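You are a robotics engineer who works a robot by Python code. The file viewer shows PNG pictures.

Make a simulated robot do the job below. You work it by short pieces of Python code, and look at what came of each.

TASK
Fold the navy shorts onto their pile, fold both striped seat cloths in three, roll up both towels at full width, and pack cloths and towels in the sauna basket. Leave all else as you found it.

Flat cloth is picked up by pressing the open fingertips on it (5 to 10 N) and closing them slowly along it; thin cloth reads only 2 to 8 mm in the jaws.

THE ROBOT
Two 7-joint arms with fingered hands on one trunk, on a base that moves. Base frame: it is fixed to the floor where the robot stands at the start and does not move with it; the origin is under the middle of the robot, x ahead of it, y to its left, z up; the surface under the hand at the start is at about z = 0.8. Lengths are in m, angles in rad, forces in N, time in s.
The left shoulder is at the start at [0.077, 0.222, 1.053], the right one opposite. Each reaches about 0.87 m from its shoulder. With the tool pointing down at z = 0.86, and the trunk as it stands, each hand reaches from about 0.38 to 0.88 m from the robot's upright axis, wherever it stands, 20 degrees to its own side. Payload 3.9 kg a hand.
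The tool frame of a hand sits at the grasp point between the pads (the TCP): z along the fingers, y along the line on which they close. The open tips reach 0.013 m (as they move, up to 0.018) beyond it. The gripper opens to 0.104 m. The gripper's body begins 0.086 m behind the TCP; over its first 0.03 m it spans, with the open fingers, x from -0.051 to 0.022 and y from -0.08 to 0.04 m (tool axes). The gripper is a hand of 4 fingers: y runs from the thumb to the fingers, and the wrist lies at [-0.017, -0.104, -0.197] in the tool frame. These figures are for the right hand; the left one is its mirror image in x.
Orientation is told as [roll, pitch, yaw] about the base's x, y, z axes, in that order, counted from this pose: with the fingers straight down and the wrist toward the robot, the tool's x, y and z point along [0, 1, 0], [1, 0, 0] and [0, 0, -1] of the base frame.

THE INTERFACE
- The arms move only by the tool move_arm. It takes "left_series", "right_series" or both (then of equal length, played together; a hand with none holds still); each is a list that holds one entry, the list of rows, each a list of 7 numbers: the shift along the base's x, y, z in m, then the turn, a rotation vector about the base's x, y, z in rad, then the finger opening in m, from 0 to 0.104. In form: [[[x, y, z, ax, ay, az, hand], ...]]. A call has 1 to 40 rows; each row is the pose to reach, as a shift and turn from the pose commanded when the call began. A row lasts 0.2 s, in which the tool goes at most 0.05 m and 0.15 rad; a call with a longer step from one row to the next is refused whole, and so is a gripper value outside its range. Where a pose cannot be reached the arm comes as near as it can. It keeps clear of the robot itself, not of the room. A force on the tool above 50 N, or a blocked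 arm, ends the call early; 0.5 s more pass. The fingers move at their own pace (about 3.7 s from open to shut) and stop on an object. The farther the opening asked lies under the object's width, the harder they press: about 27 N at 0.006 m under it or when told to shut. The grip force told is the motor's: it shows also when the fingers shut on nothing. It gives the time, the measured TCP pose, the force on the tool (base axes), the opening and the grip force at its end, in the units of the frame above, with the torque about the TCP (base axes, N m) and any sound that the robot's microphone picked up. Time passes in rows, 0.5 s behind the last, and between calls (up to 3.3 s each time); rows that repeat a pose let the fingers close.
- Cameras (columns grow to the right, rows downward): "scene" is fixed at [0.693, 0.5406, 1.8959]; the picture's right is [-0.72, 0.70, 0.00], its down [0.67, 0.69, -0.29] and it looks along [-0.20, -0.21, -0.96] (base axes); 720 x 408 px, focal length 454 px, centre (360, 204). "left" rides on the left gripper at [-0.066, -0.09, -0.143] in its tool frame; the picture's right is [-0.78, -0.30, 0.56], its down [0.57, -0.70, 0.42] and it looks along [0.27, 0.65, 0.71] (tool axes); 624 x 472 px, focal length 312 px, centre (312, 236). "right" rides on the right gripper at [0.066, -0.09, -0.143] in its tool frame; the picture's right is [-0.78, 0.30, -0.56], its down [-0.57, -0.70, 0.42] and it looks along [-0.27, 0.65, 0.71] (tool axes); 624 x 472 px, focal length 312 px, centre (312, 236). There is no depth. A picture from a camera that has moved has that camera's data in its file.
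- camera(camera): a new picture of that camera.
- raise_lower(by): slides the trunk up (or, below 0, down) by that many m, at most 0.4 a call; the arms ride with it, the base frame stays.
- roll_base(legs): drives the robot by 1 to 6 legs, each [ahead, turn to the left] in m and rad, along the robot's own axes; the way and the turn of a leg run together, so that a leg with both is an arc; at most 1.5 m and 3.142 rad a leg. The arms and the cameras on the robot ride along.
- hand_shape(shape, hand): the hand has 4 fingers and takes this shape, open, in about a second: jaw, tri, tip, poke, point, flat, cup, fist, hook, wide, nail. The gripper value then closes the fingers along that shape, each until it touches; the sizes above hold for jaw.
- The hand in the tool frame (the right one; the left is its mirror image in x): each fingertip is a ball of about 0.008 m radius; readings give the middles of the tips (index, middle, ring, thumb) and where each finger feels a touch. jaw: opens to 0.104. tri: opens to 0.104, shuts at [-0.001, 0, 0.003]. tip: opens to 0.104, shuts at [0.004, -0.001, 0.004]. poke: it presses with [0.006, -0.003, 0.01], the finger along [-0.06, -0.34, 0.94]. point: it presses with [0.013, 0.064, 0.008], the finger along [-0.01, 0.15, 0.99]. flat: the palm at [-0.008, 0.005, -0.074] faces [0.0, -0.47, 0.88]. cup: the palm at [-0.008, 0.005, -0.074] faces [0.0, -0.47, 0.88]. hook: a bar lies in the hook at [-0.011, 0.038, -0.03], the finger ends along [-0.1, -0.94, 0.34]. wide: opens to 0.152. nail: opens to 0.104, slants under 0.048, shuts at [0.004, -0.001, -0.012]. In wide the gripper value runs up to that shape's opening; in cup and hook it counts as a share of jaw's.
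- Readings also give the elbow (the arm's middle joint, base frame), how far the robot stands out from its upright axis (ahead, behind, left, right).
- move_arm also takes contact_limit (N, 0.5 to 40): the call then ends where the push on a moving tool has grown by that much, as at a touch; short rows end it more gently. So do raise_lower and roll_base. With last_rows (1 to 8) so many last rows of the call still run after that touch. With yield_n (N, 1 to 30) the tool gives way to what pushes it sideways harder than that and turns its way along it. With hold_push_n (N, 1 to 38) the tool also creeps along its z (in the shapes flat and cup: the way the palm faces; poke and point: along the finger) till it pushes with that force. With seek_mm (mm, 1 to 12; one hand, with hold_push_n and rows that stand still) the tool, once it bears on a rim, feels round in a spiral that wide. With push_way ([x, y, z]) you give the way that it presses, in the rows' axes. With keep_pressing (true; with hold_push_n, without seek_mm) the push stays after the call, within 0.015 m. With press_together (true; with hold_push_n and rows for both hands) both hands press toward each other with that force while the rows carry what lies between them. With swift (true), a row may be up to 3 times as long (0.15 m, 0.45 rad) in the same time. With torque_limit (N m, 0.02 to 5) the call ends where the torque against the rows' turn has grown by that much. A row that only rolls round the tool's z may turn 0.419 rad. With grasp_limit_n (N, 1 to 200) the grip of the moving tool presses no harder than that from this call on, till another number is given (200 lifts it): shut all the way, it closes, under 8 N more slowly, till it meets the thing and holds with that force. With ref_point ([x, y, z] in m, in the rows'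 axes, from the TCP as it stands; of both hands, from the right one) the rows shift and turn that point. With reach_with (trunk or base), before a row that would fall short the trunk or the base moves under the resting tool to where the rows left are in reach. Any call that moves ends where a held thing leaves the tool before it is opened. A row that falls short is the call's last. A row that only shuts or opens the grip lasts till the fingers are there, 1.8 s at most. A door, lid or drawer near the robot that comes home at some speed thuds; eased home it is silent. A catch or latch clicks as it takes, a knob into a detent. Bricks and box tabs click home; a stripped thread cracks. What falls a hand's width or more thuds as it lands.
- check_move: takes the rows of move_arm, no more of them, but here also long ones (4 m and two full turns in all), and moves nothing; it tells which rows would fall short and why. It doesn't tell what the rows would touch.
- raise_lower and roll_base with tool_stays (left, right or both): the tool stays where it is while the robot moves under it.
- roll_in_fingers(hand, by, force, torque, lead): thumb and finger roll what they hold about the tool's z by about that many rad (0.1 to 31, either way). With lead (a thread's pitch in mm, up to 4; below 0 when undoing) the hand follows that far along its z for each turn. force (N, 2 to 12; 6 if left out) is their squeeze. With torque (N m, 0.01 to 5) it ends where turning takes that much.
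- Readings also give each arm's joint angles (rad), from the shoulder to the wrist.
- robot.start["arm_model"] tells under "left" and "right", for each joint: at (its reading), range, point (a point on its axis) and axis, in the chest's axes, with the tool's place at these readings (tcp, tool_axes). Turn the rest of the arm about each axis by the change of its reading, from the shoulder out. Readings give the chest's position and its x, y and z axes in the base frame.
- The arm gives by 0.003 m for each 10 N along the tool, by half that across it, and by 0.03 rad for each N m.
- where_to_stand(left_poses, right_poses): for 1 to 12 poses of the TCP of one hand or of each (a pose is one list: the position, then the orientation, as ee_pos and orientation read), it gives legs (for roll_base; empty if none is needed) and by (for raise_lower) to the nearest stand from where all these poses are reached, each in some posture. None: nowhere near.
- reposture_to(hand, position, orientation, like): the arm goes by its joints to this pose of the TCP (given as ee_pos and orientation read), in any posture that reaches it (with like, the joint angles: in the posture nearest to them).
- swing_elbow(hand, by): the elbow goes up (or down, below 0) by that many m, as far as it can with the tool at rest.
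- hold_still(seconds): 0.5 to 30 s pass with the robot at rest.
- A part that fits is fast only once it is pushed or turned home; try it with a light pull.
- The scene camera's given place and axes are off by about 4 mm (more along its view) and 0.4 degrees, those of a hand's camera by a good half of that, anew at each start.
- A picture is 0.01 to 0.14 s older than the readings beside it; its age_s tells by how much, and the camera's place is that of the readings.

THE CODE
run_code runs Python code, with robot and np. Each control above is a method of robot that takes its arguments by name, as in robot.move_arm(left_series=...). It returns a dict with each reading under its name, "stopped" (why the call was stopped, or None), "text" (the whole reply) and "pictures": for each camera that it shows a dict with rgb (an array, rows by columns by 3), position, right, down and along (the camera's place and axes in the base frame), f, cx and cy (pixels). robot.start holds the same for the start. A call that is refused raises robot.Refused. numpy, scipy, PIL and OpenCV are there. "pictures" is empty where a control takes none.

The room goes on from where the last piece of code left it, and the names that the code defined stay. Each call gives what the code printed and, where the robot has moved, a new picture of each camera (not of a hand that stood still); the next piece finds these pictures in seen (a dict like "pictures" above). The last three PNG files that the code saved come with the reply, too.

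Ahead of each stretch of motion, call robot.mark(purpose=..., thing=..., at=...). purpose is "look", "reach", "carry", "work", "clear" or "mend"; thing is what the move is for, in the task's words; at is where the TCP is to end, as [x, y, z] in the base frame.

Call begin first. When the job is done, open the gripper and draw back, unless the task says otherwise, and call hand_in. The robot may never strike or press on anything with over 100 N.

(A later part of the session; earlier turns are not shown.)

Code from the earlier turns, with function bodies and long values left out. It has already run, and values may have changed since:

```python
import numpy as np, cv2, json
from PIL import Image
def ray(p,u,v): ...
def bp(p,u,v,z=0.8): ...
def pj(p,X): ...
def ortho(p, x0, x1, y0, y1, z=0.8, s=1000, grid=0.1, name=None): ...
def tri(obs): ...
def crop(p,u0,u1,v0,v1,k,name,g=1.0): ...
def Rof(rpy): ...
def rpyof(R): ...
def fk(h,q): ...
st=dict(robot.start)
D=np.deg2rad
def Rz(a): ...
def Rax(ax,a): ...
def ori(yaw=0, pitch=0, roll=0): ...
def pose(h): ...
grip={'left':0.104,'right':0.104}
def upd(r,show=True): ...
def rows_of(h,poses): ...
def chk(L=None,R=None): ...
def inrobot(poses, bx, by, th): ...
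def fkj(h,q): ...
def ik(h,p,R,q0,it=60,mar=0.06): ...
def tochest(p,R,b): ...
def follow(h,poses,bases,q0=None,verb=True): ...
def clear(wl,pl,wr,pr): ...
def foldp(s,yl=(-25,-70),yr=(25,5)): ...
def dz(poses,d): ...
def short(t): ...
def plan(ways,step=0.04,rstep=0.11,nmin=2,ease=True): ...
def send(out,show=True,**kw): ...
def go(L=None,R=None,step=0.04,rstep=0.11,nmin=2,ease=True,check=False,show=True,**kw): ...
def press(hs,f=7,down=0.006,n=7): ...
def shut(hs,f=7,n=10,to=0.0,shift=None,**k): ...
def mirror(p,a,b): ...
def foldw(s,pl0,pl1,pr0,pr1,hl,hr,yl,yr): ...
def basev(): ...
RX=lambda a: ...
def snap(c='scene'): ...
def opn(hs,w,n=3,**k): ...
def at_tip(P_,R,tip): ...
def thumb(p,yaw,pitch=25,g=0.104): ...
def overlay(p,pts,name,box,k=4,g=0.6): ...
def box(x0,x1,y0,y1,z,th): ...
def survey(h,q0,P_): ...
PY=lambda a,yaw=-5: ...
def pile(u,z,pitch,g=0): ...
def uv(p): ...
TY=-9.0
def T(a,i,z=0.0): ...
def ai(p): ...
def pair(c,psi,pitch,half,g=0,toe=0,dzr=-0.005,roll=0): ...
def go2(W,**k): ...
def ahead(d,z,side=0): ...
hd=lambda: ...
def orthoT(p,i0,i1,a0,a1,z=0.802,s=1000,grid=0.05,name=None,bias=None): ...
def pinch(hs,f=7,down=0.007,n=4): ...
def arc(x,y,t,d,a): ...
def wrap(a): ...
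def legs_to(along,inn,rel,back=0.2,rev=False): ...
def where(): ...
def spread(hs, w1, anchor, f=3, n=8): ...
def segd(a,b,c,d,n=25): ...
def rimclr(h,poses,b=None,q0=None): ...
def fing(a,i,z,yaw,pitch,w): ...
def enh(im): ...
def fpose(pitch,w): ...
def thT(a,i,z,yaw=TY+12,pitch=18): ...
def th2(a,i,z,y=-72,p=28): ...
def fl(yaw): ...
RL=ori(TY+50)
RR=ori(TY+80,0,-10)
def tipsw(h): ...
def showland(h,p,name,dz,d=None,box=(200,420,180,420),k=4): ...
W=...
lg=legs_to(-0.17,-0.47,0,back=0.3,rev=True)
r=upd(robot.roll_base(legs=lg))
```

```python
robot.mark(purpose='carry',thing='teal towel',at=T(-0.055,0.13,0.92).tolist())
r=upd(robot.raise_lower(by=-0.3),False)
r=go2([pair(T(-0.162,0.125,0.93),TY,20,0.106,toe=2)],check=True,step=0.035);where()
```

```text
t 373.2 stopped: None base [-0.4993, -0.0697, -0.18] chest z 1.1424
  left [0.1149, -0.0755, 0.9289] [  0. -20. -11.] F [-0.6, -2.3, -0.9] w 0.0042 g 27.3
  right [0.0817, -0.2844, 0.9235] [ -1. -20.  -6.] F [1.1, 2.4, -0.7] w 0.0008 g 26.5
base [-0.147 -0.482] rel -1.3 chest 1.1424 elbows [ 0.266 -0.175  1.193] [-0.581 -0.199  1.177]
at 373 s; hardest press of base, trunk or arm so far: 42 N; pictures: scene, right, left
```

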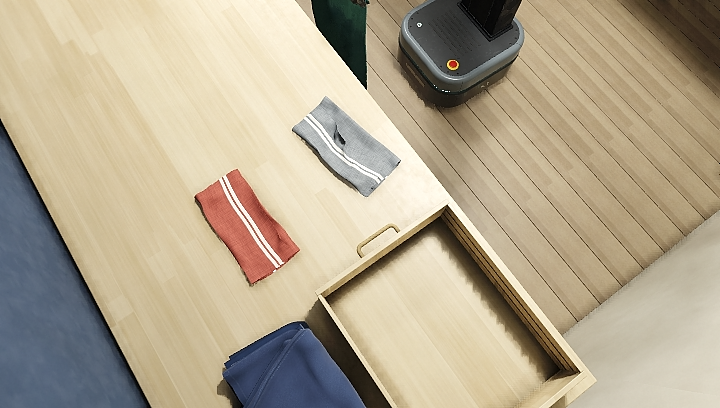

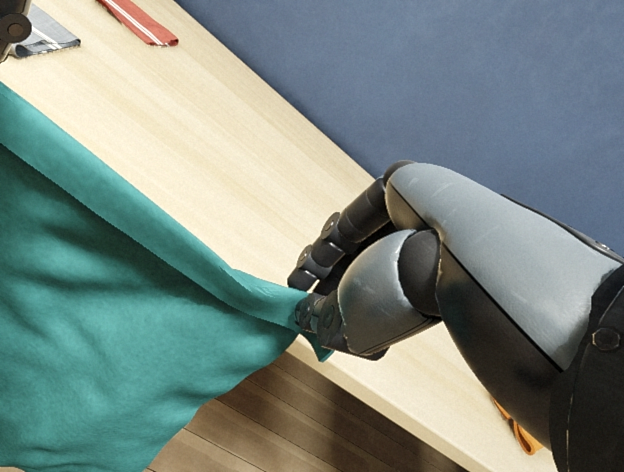

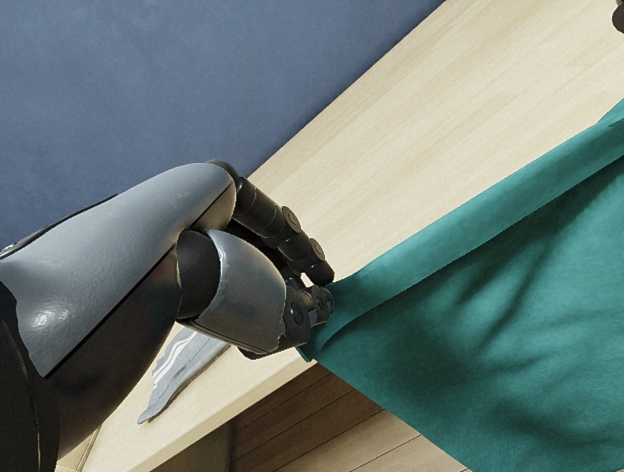

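```python
robot.mark(purpose='carry',thing='teal towel',at=T(-0.06,0.74,0.87).tolist())
r=upd(robot.roll_base(legs=[[0.47,0.02]]),False);where()
print(ai(st['left_ee_pos']),ai(st['right_ee_pos']),st['left_force'],st['right_force'])
c=(np.array(st['left_ee_pos'])+st['right_ee_pos'])/2;ca=ai(c)[0]
r=go2([pair(T(ca,0.72,0.865),TY,20,0.105,toe=2)],check=True,step=0.03)
```

```text
base [-0.155 -0.002] rel 0.0 chest 1.1426 elbows [0.266 0.293 1.194] [-0.583  0.286  1.177]
[-0.05   0.599  0.93 ] [-0.262  0.603  0.925] [-0.8, -1.9, -0.6] [0.8, 1.9, -1.4]
t 378.7 stopped: None base [-0.0263, -0.1529, -0.157] chest z 1.1404
  left [0.7046, -0.1631, 0.8647] [  1. -20. -11.] F [-0.5, -1.4, -0.7] w 0.0042 g 26.9
  right [0.6715, -0.3704, 0.8591] [ -1. -20.  -6.] F [-0.1, 1.1, -0.5] w 0.0008 g 26.5
at 379 s; hardest press of base, trunk or arm so far: 42 N; pictures: scene, right, left
```

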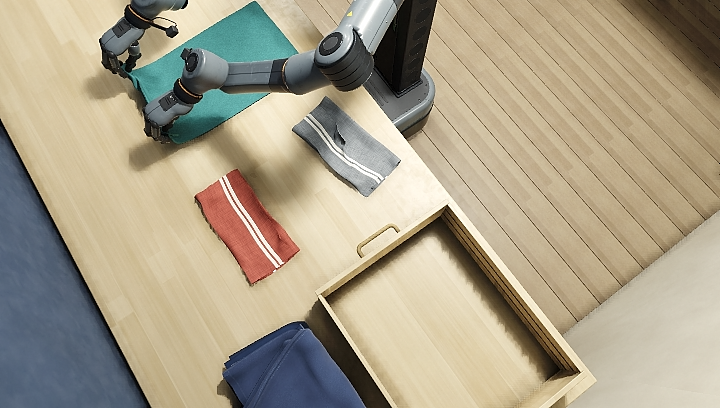

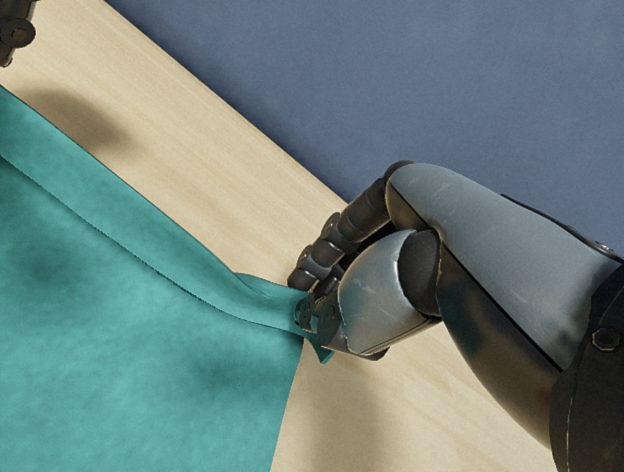

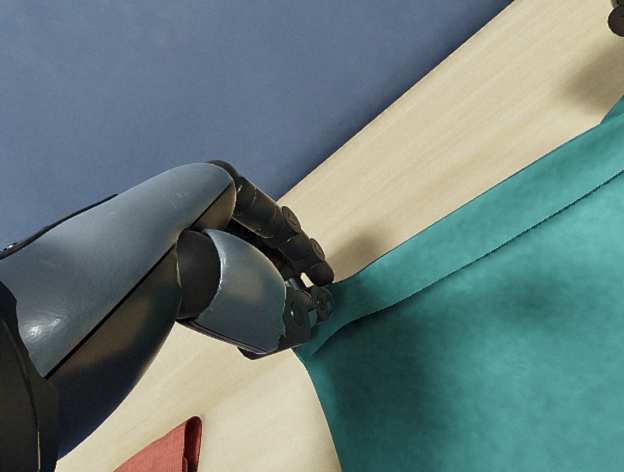

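```python
orthoT(seen['scene'],0.15,0.85,-0.4,0.15,z=0.804,s=1400,name='a.png');
crop(seen['scene'],80,340,0,180,4,'b.png',0.8)
```

```text
at 379 s; hardest press of base, trunk or arm so far: 42 N; pictures: a.png, b.png
```

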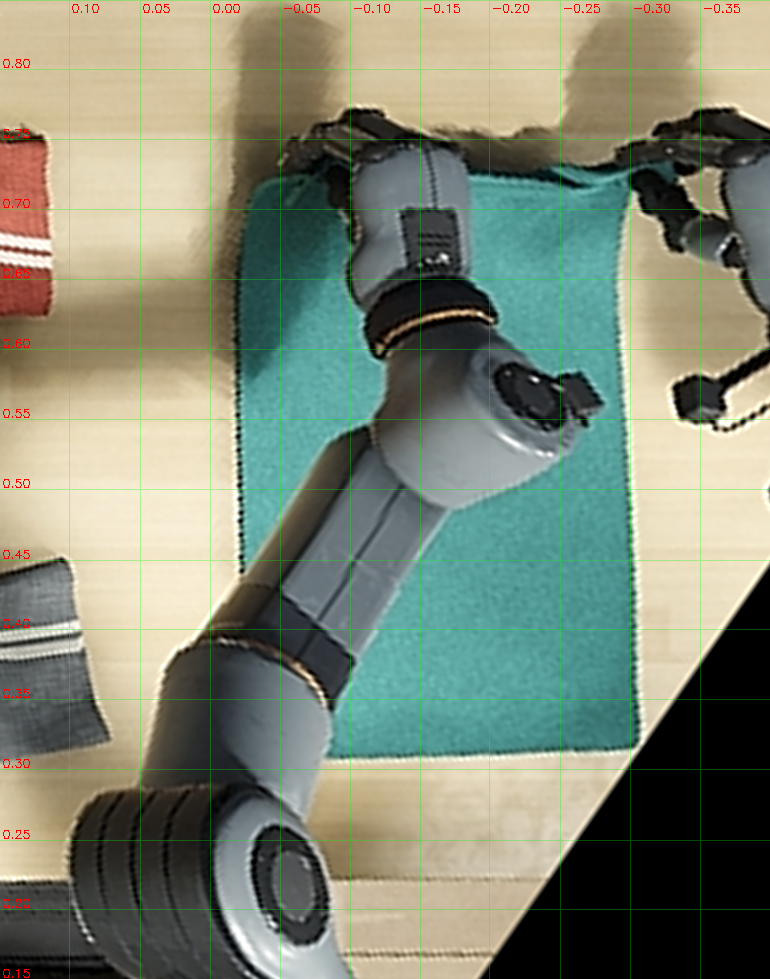

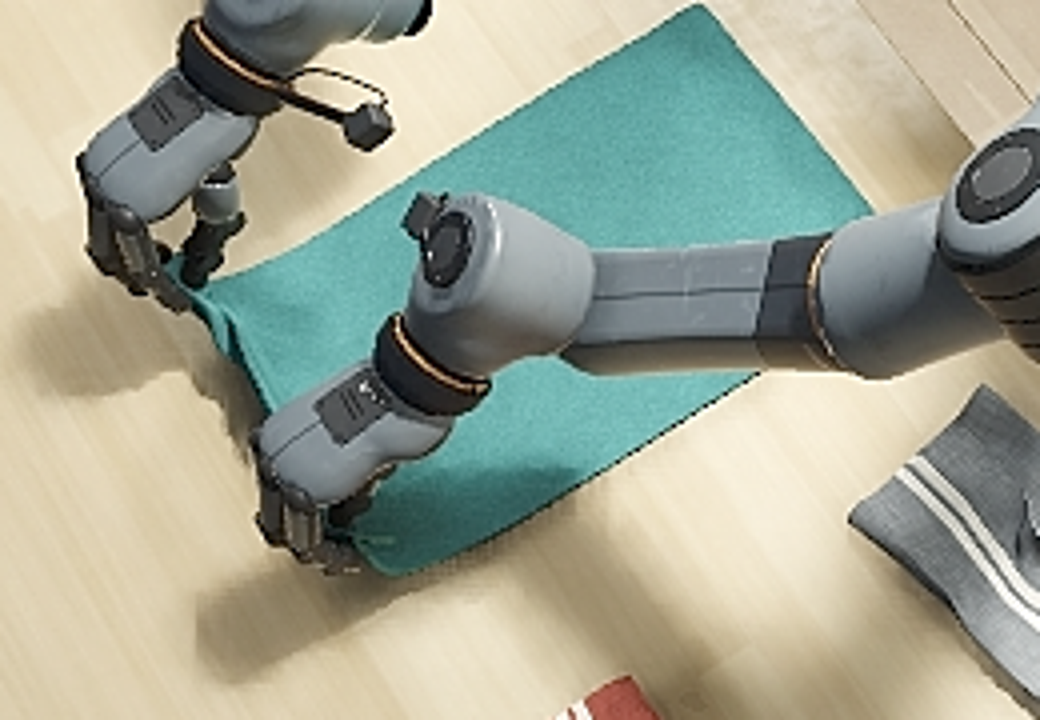

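```python
robot.mark(purpose='work',thing='teal towel',at=T(ca+0.105,0.665,0.83).tolist())
W=[pair(T(ca,0.715,0.845),TY,25,0.105,toe=2),pair(T(ca,0.695,0.831),TY,33,0.105,toe=2),pair(T(ca,0.662,0.829),TY,38,0.105,toe=2)]
r=go2(W,check=True,step=0.012,rstep=0.06)
```

```text
t 381.7 stopped: None base [-0.0263, -0.1529, -0.157] chest z 1.142
  left [0.6453, -0.1531, 0.8287] [  1. -38. -11.] F [-0.2, -1.9, -1.5] w 0.0042 g 27.1
  right [0.6137, -0.3607, 0.8235] [ -1. -38.  -7.] F [0.5, 1.1, -0.8] w 0.0006 g 26.8
at 382 s; hardest press of base, trunk or arm so far: 42 N; pictures: scene, right, left
```

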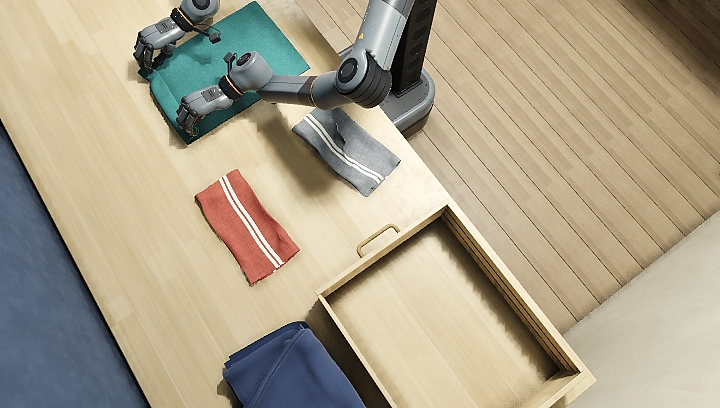

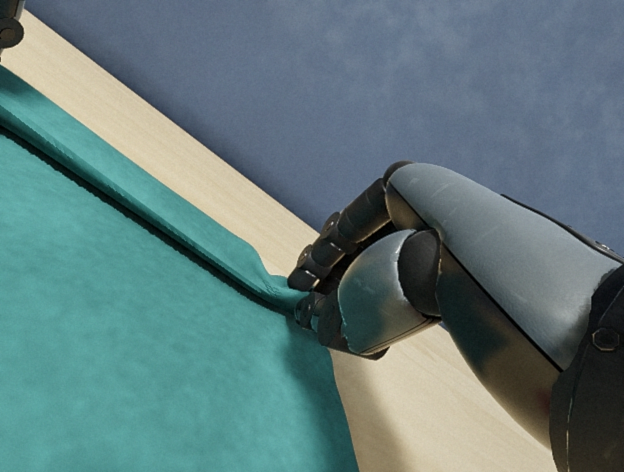

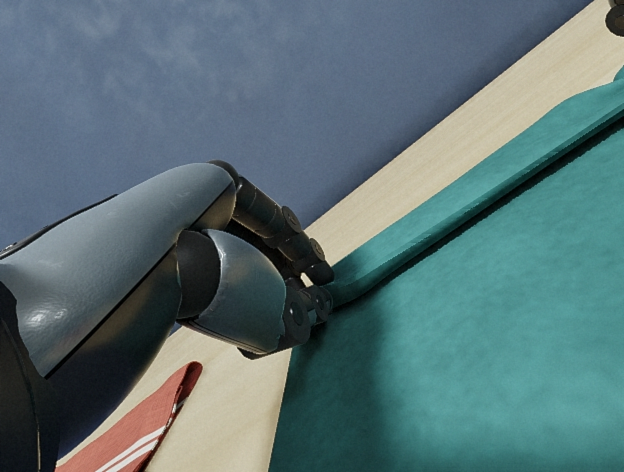

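```python
crop(seen['right'],0,360,40,380,3,'a.png',0.7)
crop(seen['left'],270,624,50,380,3,'b.png',0.7)
orthoT(seen['scene'],0.25,0.8,-0.4,0.1,z=0.81,s=1600,name='c.png');
```

```text
at 382 s; hardest press of base, trunk or arm so far: 42 N; pictures: a.png, b.png, c.png
```

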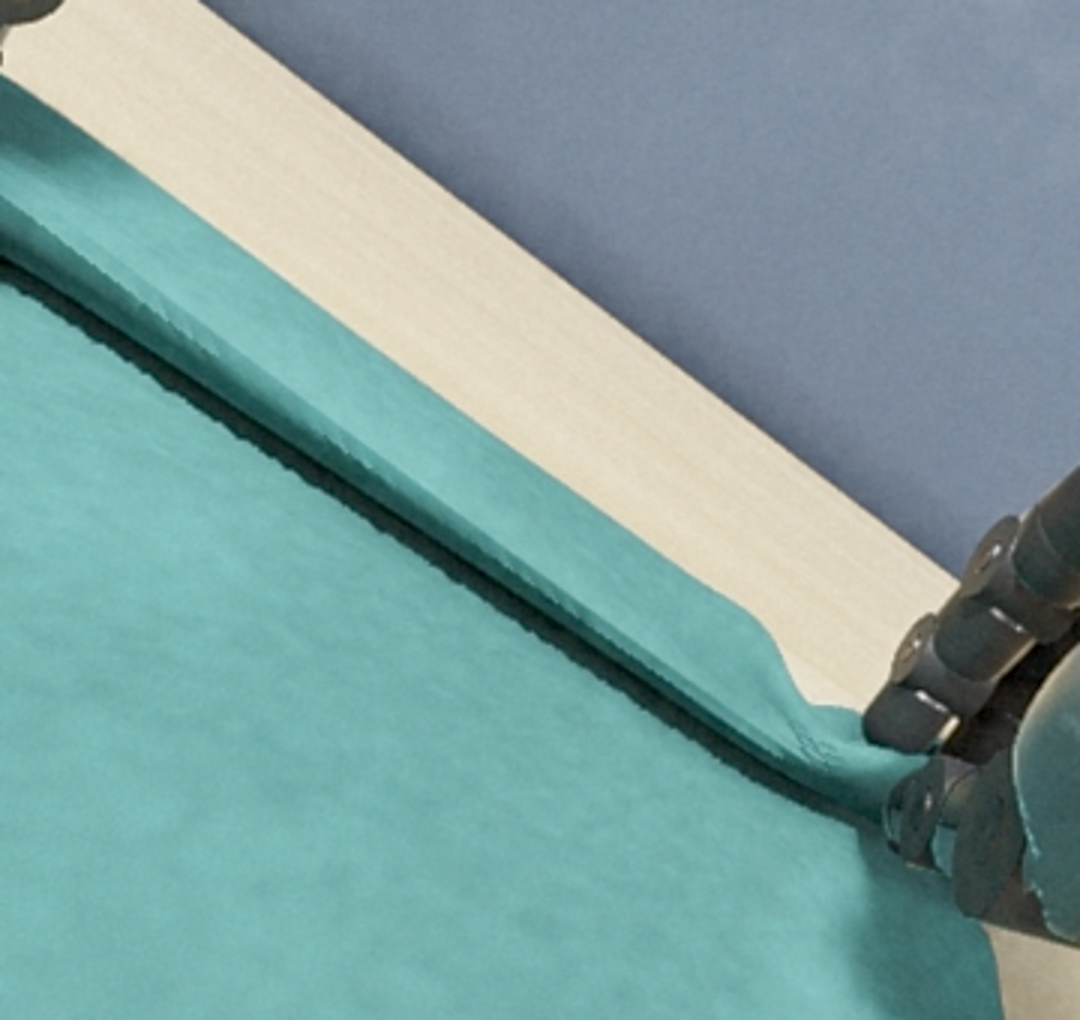

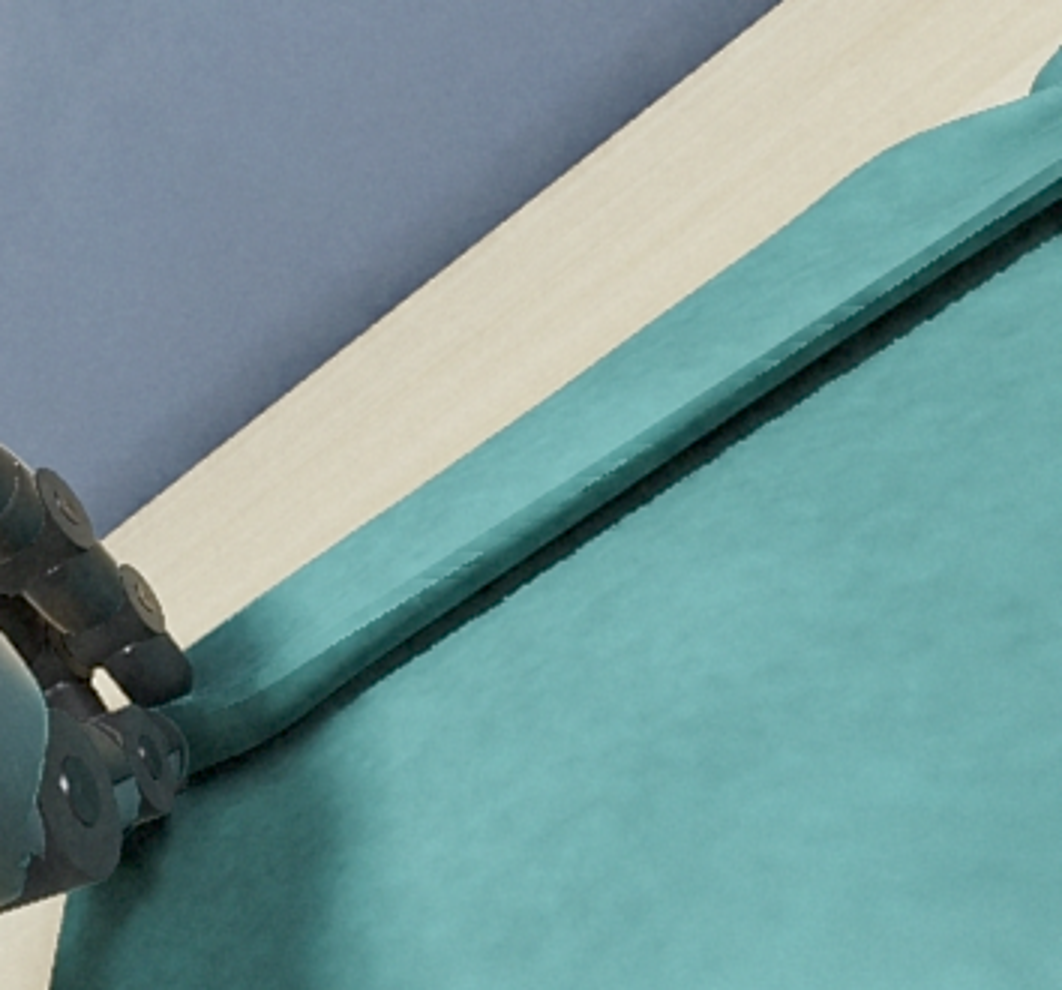

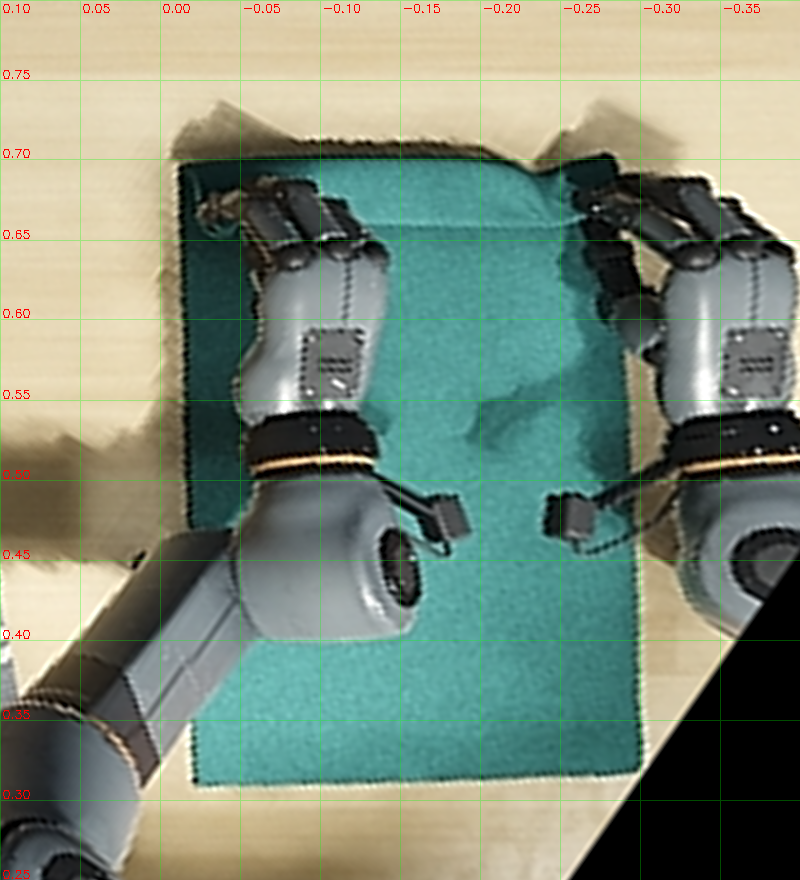

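```python
p=seen['left'];print(ai(p['position']))
for nm,(x,y) in {'far':(640,340),'crest':(640,455),'lipedge':(640,493),'shadow':(640,522)}.items():
    u=270+x/3;v=50+y/3
    print(nm,[ai(bp(p,u,v,z)).tolist() for z in(0.805,0.812,0.82,0.828)])
p=seen['right'];print(ai(p['position']))
for nm,(x,y) in {'far':(400,365),'crest':(400,487),'lipedge':(400,525),'shadow':(400,552)}.items():
    u=x/3;v=40+y/3
    print(nm,[ai(bp(p,u,v,z)).tolist() for z in(0.805,0.812,0.82,0.828)])
```

```text
[-0.114  0.5    0.886]
far [[-0.191, 0.759, 0.805], [-0.184, 0.736, 0.812], [-0.176, 0.711, 0.82], [-0.169, 0.685, 0.828]]
crest [[-0.16, 0.696, 0.805], [-0.156, 0.679, 0.812], [-0.152, 0.659, 0.82], [-0.147, 0.64, 0.828]]
lipedge [[-0.153, 0.681, 0.805], [-0.149, 0.665, 0.812], [-0.146, 0.647, 0.82], [-0.142, 0.629, 0.828]]
shadow [[-0.148, 0.67, 0.805], [-0.145, 0.656, 0.812], [-0.141, 0.639, 0.82], [-0.138, 0.622, 0.828]]
[-0.197  0.502  0.877]
far [[-0.125, 0.734, 0.805], [-0.132, 0.712, 0.812], [-0.14, 0.686, 0.82], [-0.148, 0.66, 0.828]]
crest [[-0.154, 0.675, 0.805], [-0.158, 0.658, 0.812], [-0.163, 0.639, 0.82], [-0.168, 0.62, 0.828]]
lipedge [[-0.161, 0.662, 0.805], [-0.164, 0.646, 0.812], [-0.168, 0.628, 0.82], [-0.172, 0.611, 0.828]]
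shadow [[-0.165, 0.653, 0.805], [-0.168, 0.639, 0.812], [-0.172, 0.622, 0.82], [-0.175, 0.605, 0.828]]
at 382 s; hardest press of base, trunk or arm so far: 42 N; pictures: none, as the robot has not moved
```

```python
robot.mark(purpose='work',thing='teal towel',at=T(ca+0.095,0.65,0.86).tolist())
W=[pair(T(ca,0.661,0.833),TY,36,0.105,g=0.018,toe=2),pair(T(ca,0.659,0.838),TY,33,0.105,g=0.034,toe=2)]
r=go2(W,nmin=6,show=True)
r=go2([pair(T(ca,0.650,0.862),TY,22,0.095,g=0.05,toe=0)],step=0.015,rstep=0.06)
```

```text
t 383.4 stopped: None base [-0.0263, -0.1529, -0.157] chest z 1.1421
  left [0.6436, -0.1533, 0.8378] [  1. -33. -11.] F [-0.2, -1.3, -1.2] w 0.0334 g 0.2
  right [0.611, -0.3598, 0.8324] [ -1. -33.  -7.] F [0.7, 0.2, -0.2] w 0.0334 g 0.1
t 384.7 stopped: None base [-0.0263, -0.1529, -0.157] chest z 1.1426
  left [0.6326, -0.1619, 0.8616] [  0. -22.  -9.] F [-0.5, -0.7, -1.3] w 0.0481 g 0.1
  right [0.6025, -0.3504, 0.8575] [  0. -22.  -9.] F [0.3, -0.1, -0.3] w 0.0489 g 0.0
at 385 s; hardest press of base, trunk or arm so far: 42 N; pictures: scene, right, left
```

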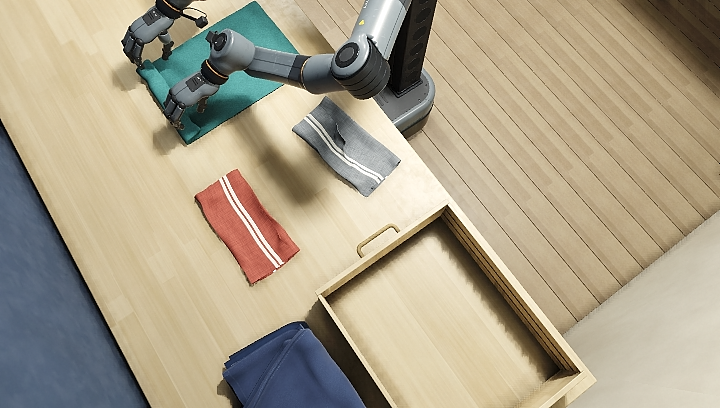

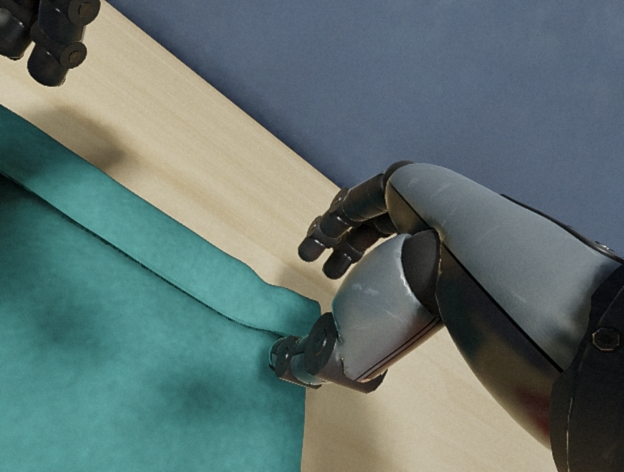

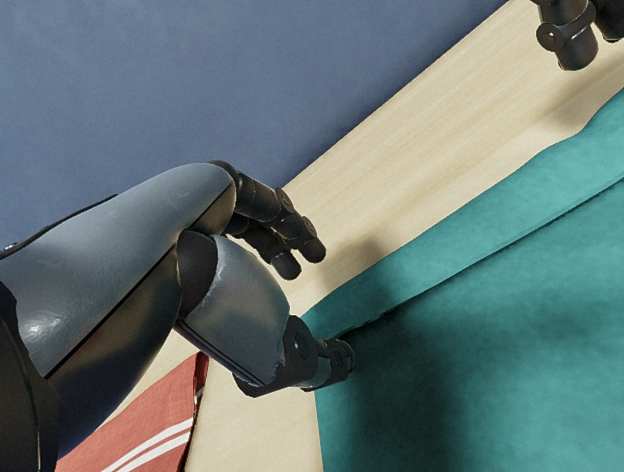

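```python
for h in('left','right'):
    r=upd(robot.hand_shape(shape='flat',hand=h),False)
    print(h,st[h+'_fingertips'],st[h+'_gripper_width']);grip[h]=0.104
print(r['text'])
pl=snap('left');pr=snap('right');ps=snap('scene')
crop(ps,90,290,0,160,5,'a.png',0.8)
```

```text
left [[-0.0162, 0.0908, -0.02], [0.011, 0.0998, -0.0133], [0.0374, 0.0941, -0.0199], [-0.0465, 0.0534, -0.0454]] 0.096
right [[0.0163, 0.0928, -0.021], [-0.0108, 0.0987, -0.0131], [-0.0379, 0.0925, -0.02], [0.0484, 0.052, -0.0442]] 0.096
time_s: 386.5
left_ee_pos: [0.6329, -0.1616, 0.8619]
left_orientation: [0.003, -0.381, -0.16]
left_force: [-0.3, -0.8, -1.0]
left_moment: [0.06, -0.14, 0.09]
left_gripper_width: 0.096
left_grip_force: 0.1
left_shape: flat
left_fingertips: [[-0.0156, 0.0946, -0.0237], [0.0116, 0.1058, -0.0194], [0.0388, 0.098, -0.024], [-0.0397, 0.0575, -0.0468]]
left_joint angles: [1.3, 0.977, -1.745, 1.869, 0.141, -1.016, 1.908]
left_elbow: [0.3539, 0.184, 1.1369]
right_ee_pos: [0.6026, -0.3501, 0.8577]
right_orientation: [0.002, -0.379, -0.155]
right_force: [0.2, 0.2, -0.4]
right_moment: [-0.03, -0.03, -0.02]
right_gripper_width: 0.096
right_grip_force: 0.2
right_shape: flat
right_fingertips: [[0.0163, 0.0928, -0.021], [-0.0108, 0.0987, -0.0131], [-0.0379, 0.0925, -0.02], [0.0484, 0.052, -0.0442]]
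right_joint angles: [1.222, 0.979, -1.665, 1.861, 0.12, -1.016, 1.855]
right_elbow: [0.2229, -0.592, 1.1199]
trunk travel left (down, up): [-0.595, 0.345]
robot x, y, heading: [-0.0263, -0.1529, -0.157]
stands out: [0.75, 0.24, 0.47, 0.47]
chest position: [-0.0272, -0.1511, 1.1426]
chest axes: [[0.9874, -0.1585, -0.0002], [0.1585, 0.9874, 0.0], [0.0002, 0.0, 1.0]]
hardest press of base, trunk or arm so far: 42 N
stops so far: 1
at 386 s; hardest press of base, trunk or arm so far: 42 N; pictures: scene, right, left, a.png
```

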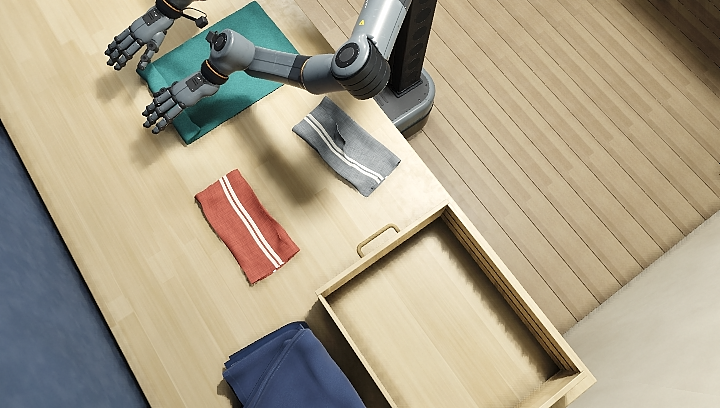

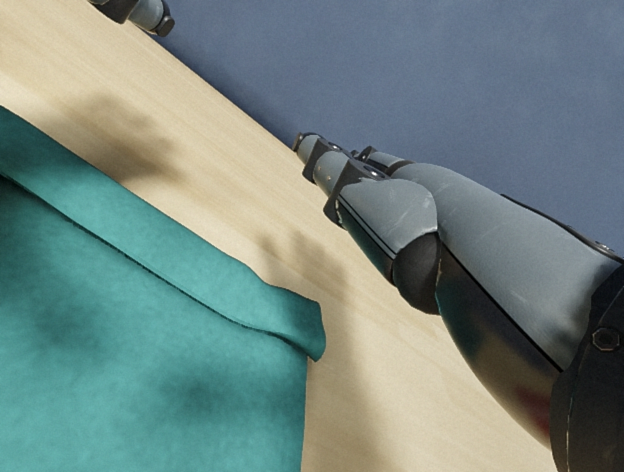

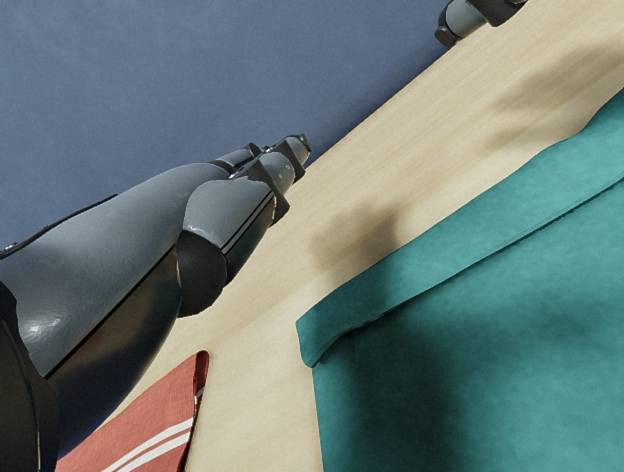

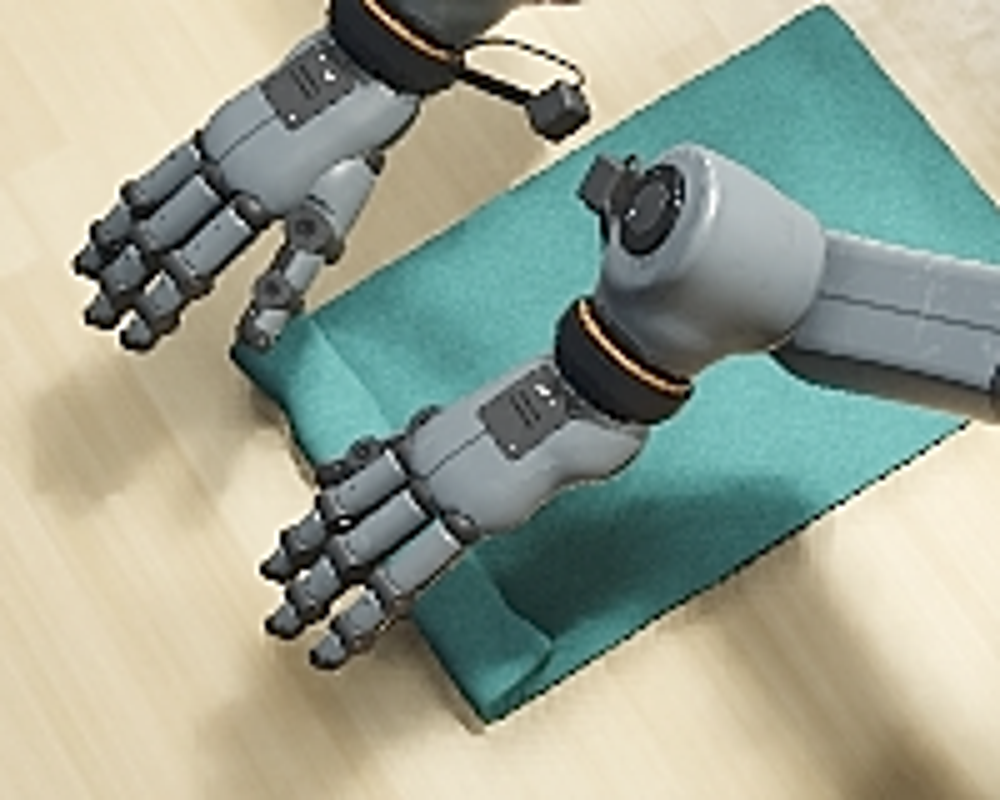

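```python
crop(pl,280,440,250,390,6,'a.png',0.6)
crop(pr,190,350,240,380,6,'b.png',0.7)
a=orthoT(pl,0.58,0.76,-0.33,0.02,z=0.815,s=2500,grid=0.02);b=orthoT(pr,0.58,0.76,-0.33,0.02,z=0.815,s=2500,grid=0.02)
Image.fromarray(np.vstack([a,b])).save('c.png')
```

```text
at 386 s; hardest press of base, trunk or arm so far: 42 N; pictures: a.png, b.png, c.png
```

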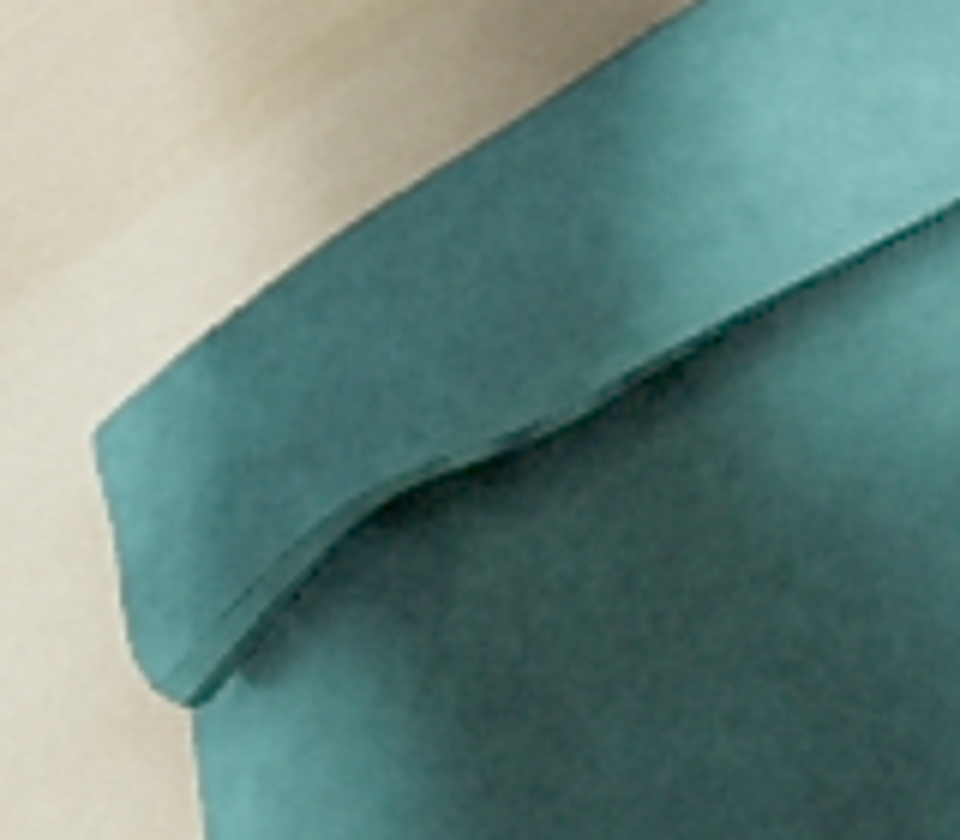

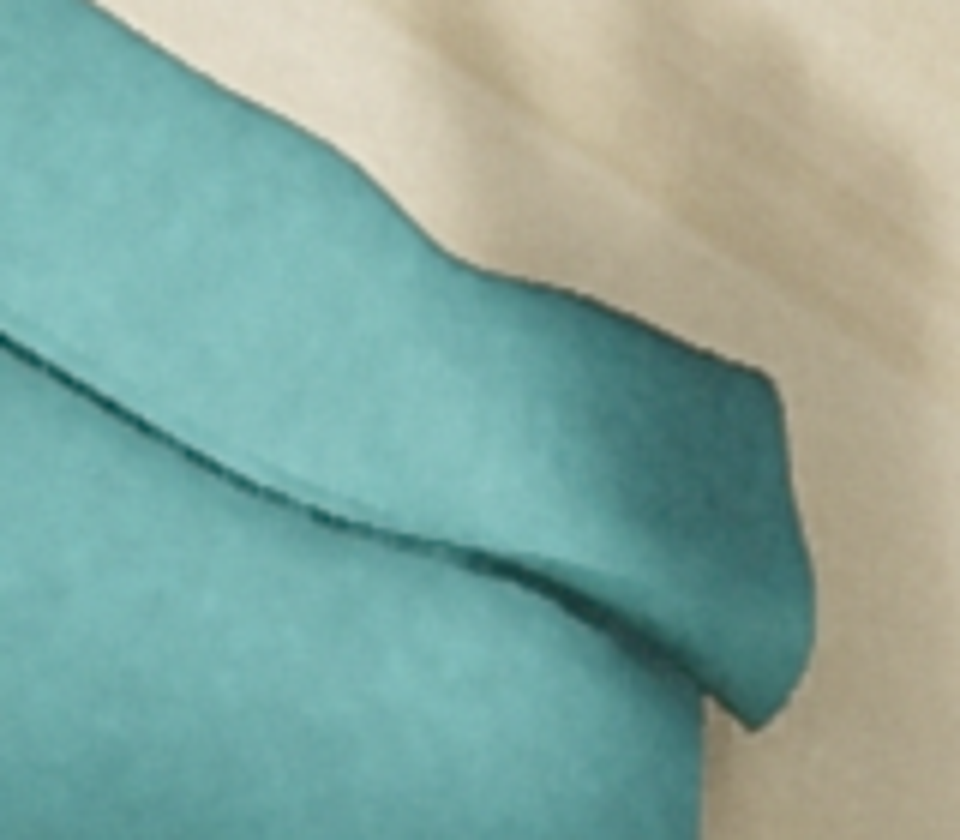

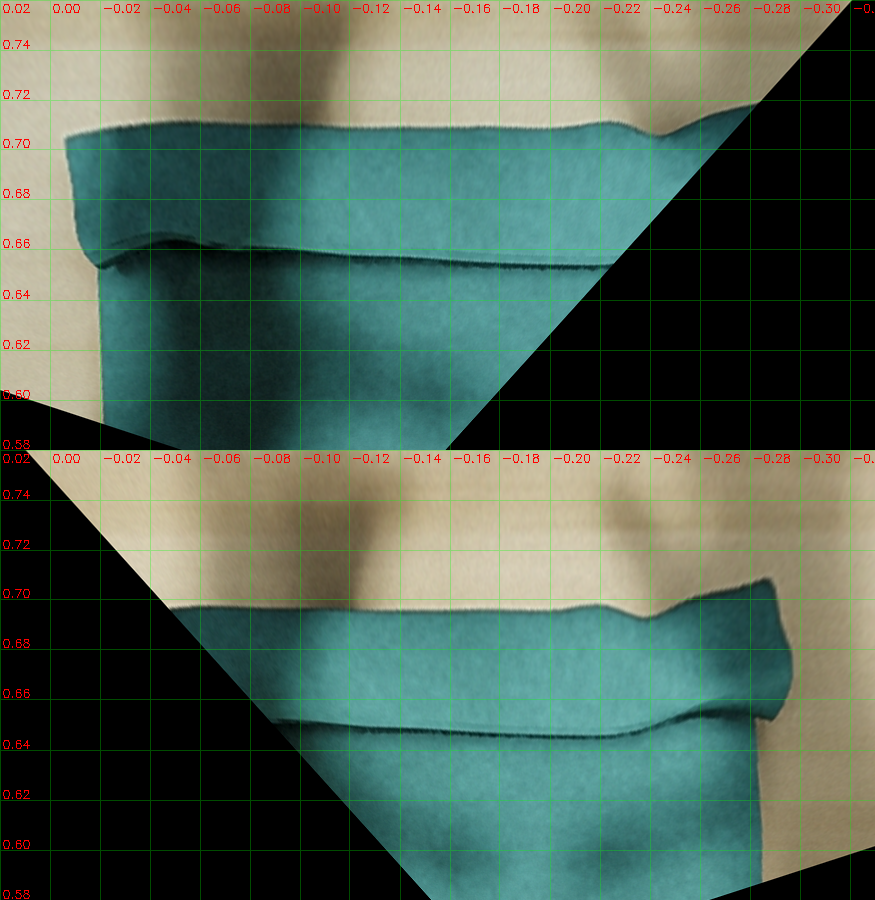

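```python
def handpose(fx,fz,pitch,g,half=0.09,ca_=None,psi=0,which='f',toe=0):
    # pair of poses such that the finger tip centres (or thumb's) lie at in=fx, z=fz (left-hand z numbers)
    p=D(pitch);y=(g/2+0.008) if which=='f' else -(g/2+0.009);z=0.004 if which=='f' else 0.003
    if which=='c':y=z=0
    dx=y*np.cos(p)+z*np.sin(p);dz=y*np.sin(p)-z*np.cos(p)
    f,l=fl(psi);a=(CA if ca_ is None else ca_)
    return pair(T(a-dx*f[0],fx-dx*f[1],fz-dz),TY+psi,pitch,half,g=g,toe=toe)
CA=-0.153
for pt in(-22,-25,-28,-32):
    W=[handpose(0.715,0.84,pt,0.045),handpose(0.715,0.8145,pt,0.045),handpose(0.69,0.8145,pt,0.008)]
    print(pt,ai(W[1][0][0]));go2(W,check='only')
```

```text
-22 [-0.063  0.689  0.83 ]
CHECK 10 every row is in reach
-25 [-0.063  0.689  0.831]
CHECK 10 every row is in reach
-28 [-0.063  0.69   0.832]
CHECK 11 every row is in reach
-32 [-0.063  0.692  0.834]
CHECK 11 every row is in reach
at 386 s; hardest press of base, trunk or arm so far: 42 N; pictures: scene
```

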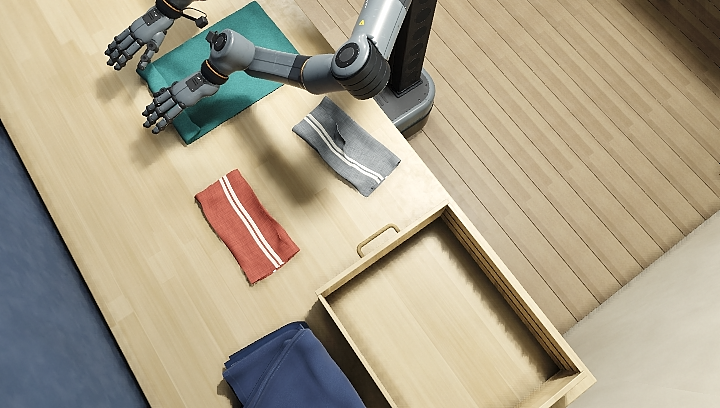

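```python
for h in('left','right'):
    r=upd(robot.hand_shape(shape='jaw',hand=h),False);grip[h]=0.104
robot.mark(purpose='work',thing='teal towel',at=T(-0.063,0.69,0.825).tolist())
W=[handpose(0.722,0.86,-5,0.07),handpose(0.718,0.835,-20,0.05),handpose(0.715,0.8155,-22,0.04)]
r=go2(W,check=True,step=0.015,rstep=0.08)
print(st['left_fingertips'],st['right_fingertips'])
```

```text
t 392.2 stopped: None base [-0.0263, -0.1529, -0.157] chest z 1.1423
  left [0.6724, -0.1694, 0.8296] [-0. 22. -9.] F [0.2, 0.2, 1.3] w 0.0397 g 0.0
  right [0.6444, -0.3481, 0.8245] [-0. 22. -9.] F [0.7, 0.3, -0.7] w 0.0397 g 0.1
[[-0.0082, 0.0277, 0.0046], [0.0102, 0.028, 0.0023], [0.0318, 0.0281, 0.0006], [0.0006, -0.0276, 0.0033]] [[0.009, 0.0276, 0.0045], [-0.0109, 0.028, 0.004], [-0.0323, 0.0271, -0.0001], [0.0, -0.0288, 0.0028]]
at 392 s; hardest press of base, trunk or arm so far: 42 N; pictures: scene, right, left
```

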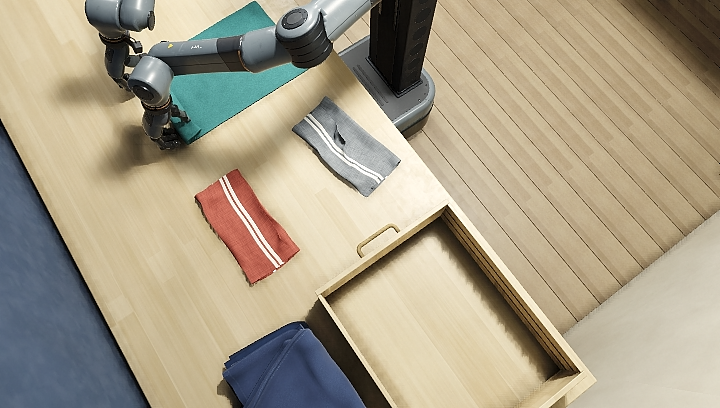

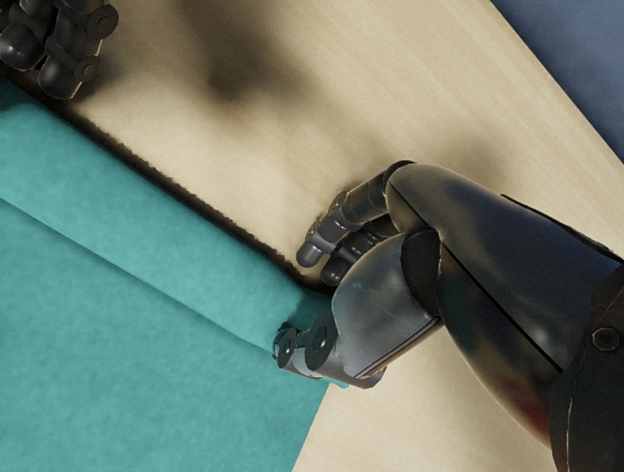

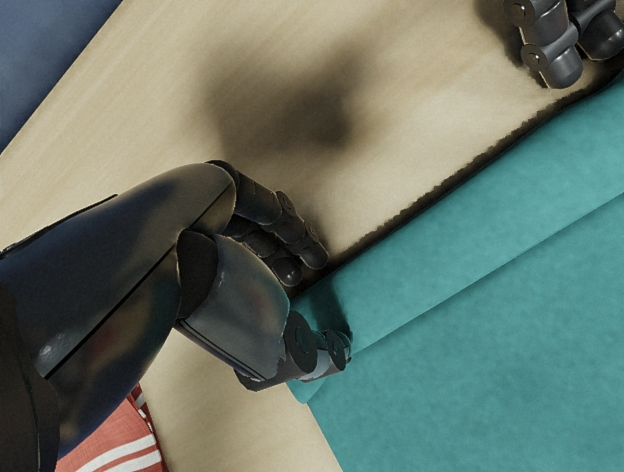

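```python
a=orthoT(seen['left'],0.6,0.76,-0.33,0.02,z=0.812,s=2500,grid=0.02);b=orthoT(seen['right'],0.6,0.76,-0.33,0.02,z=0.81,s=2500,grid=0.02)
Image.fromarray(np.vstack([a,b])).save('a.png')
def sendW(W,**k): return send({'left':[w[0] for w in W],'right':[w[1] for w in W]},**k)
def dR(w,dz): return (w[0],(w[1][0]+[0,0,dz],w[1][1],w[1][2]))
gs=[0.035,0.030,0.025,0.020,0.015,0.010,0.005,0,0,0]
fx=[0.714,0.713,0.712,0.709,0.705,0.701,0.698,0.697,0.697,0.697]
pt=[-21,-20,-19,-18,-17,-16,-15,-15,-15,-15]
W=[]
for g,x,p in zip(gs,fx,pt):
    w=dR(handpose(x,0.8155,p,max(g,0.008)),-0.001);W.append(tuple((a[0],a[1],g) for a in w))
r=sendW(W,grasp_limit_n=10)
print(st['left_fingertips'],st['right_fingertips'])
```

```text
t 394.7 stopped: None base [-0.0262, -0.1529, -0.157] chest z 1.1423
  left [0.6689, -0.1697, 0.8232] [ 0. 15. -9.] F [0.7, -0.6, 2.8] w 0.0 g 6.0
  right [0.6408, -0.3465, 0.8173] [ 0. 15. -9.] F [1.6, 0.7, 1.5] w 0.0151 g 9.8
[[-0.0072, 0.0039, 0.0035], [0.0106, 0.0039, 0.0053], [0.0289, 0.0014, -0.0006], [0.0002, -0.0148, 0.0037]] [[0.0067, 0.012, 0.0036], [-0.0105, 0.0165, 0.003], [-0.0299, 0.0109, 0.0008], [0.0005, -0.0075, 0.0013]]
at 395 s; hardest press of base, trunk or arm so far: 42 N; pictures: scene, right, left, a.png
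```

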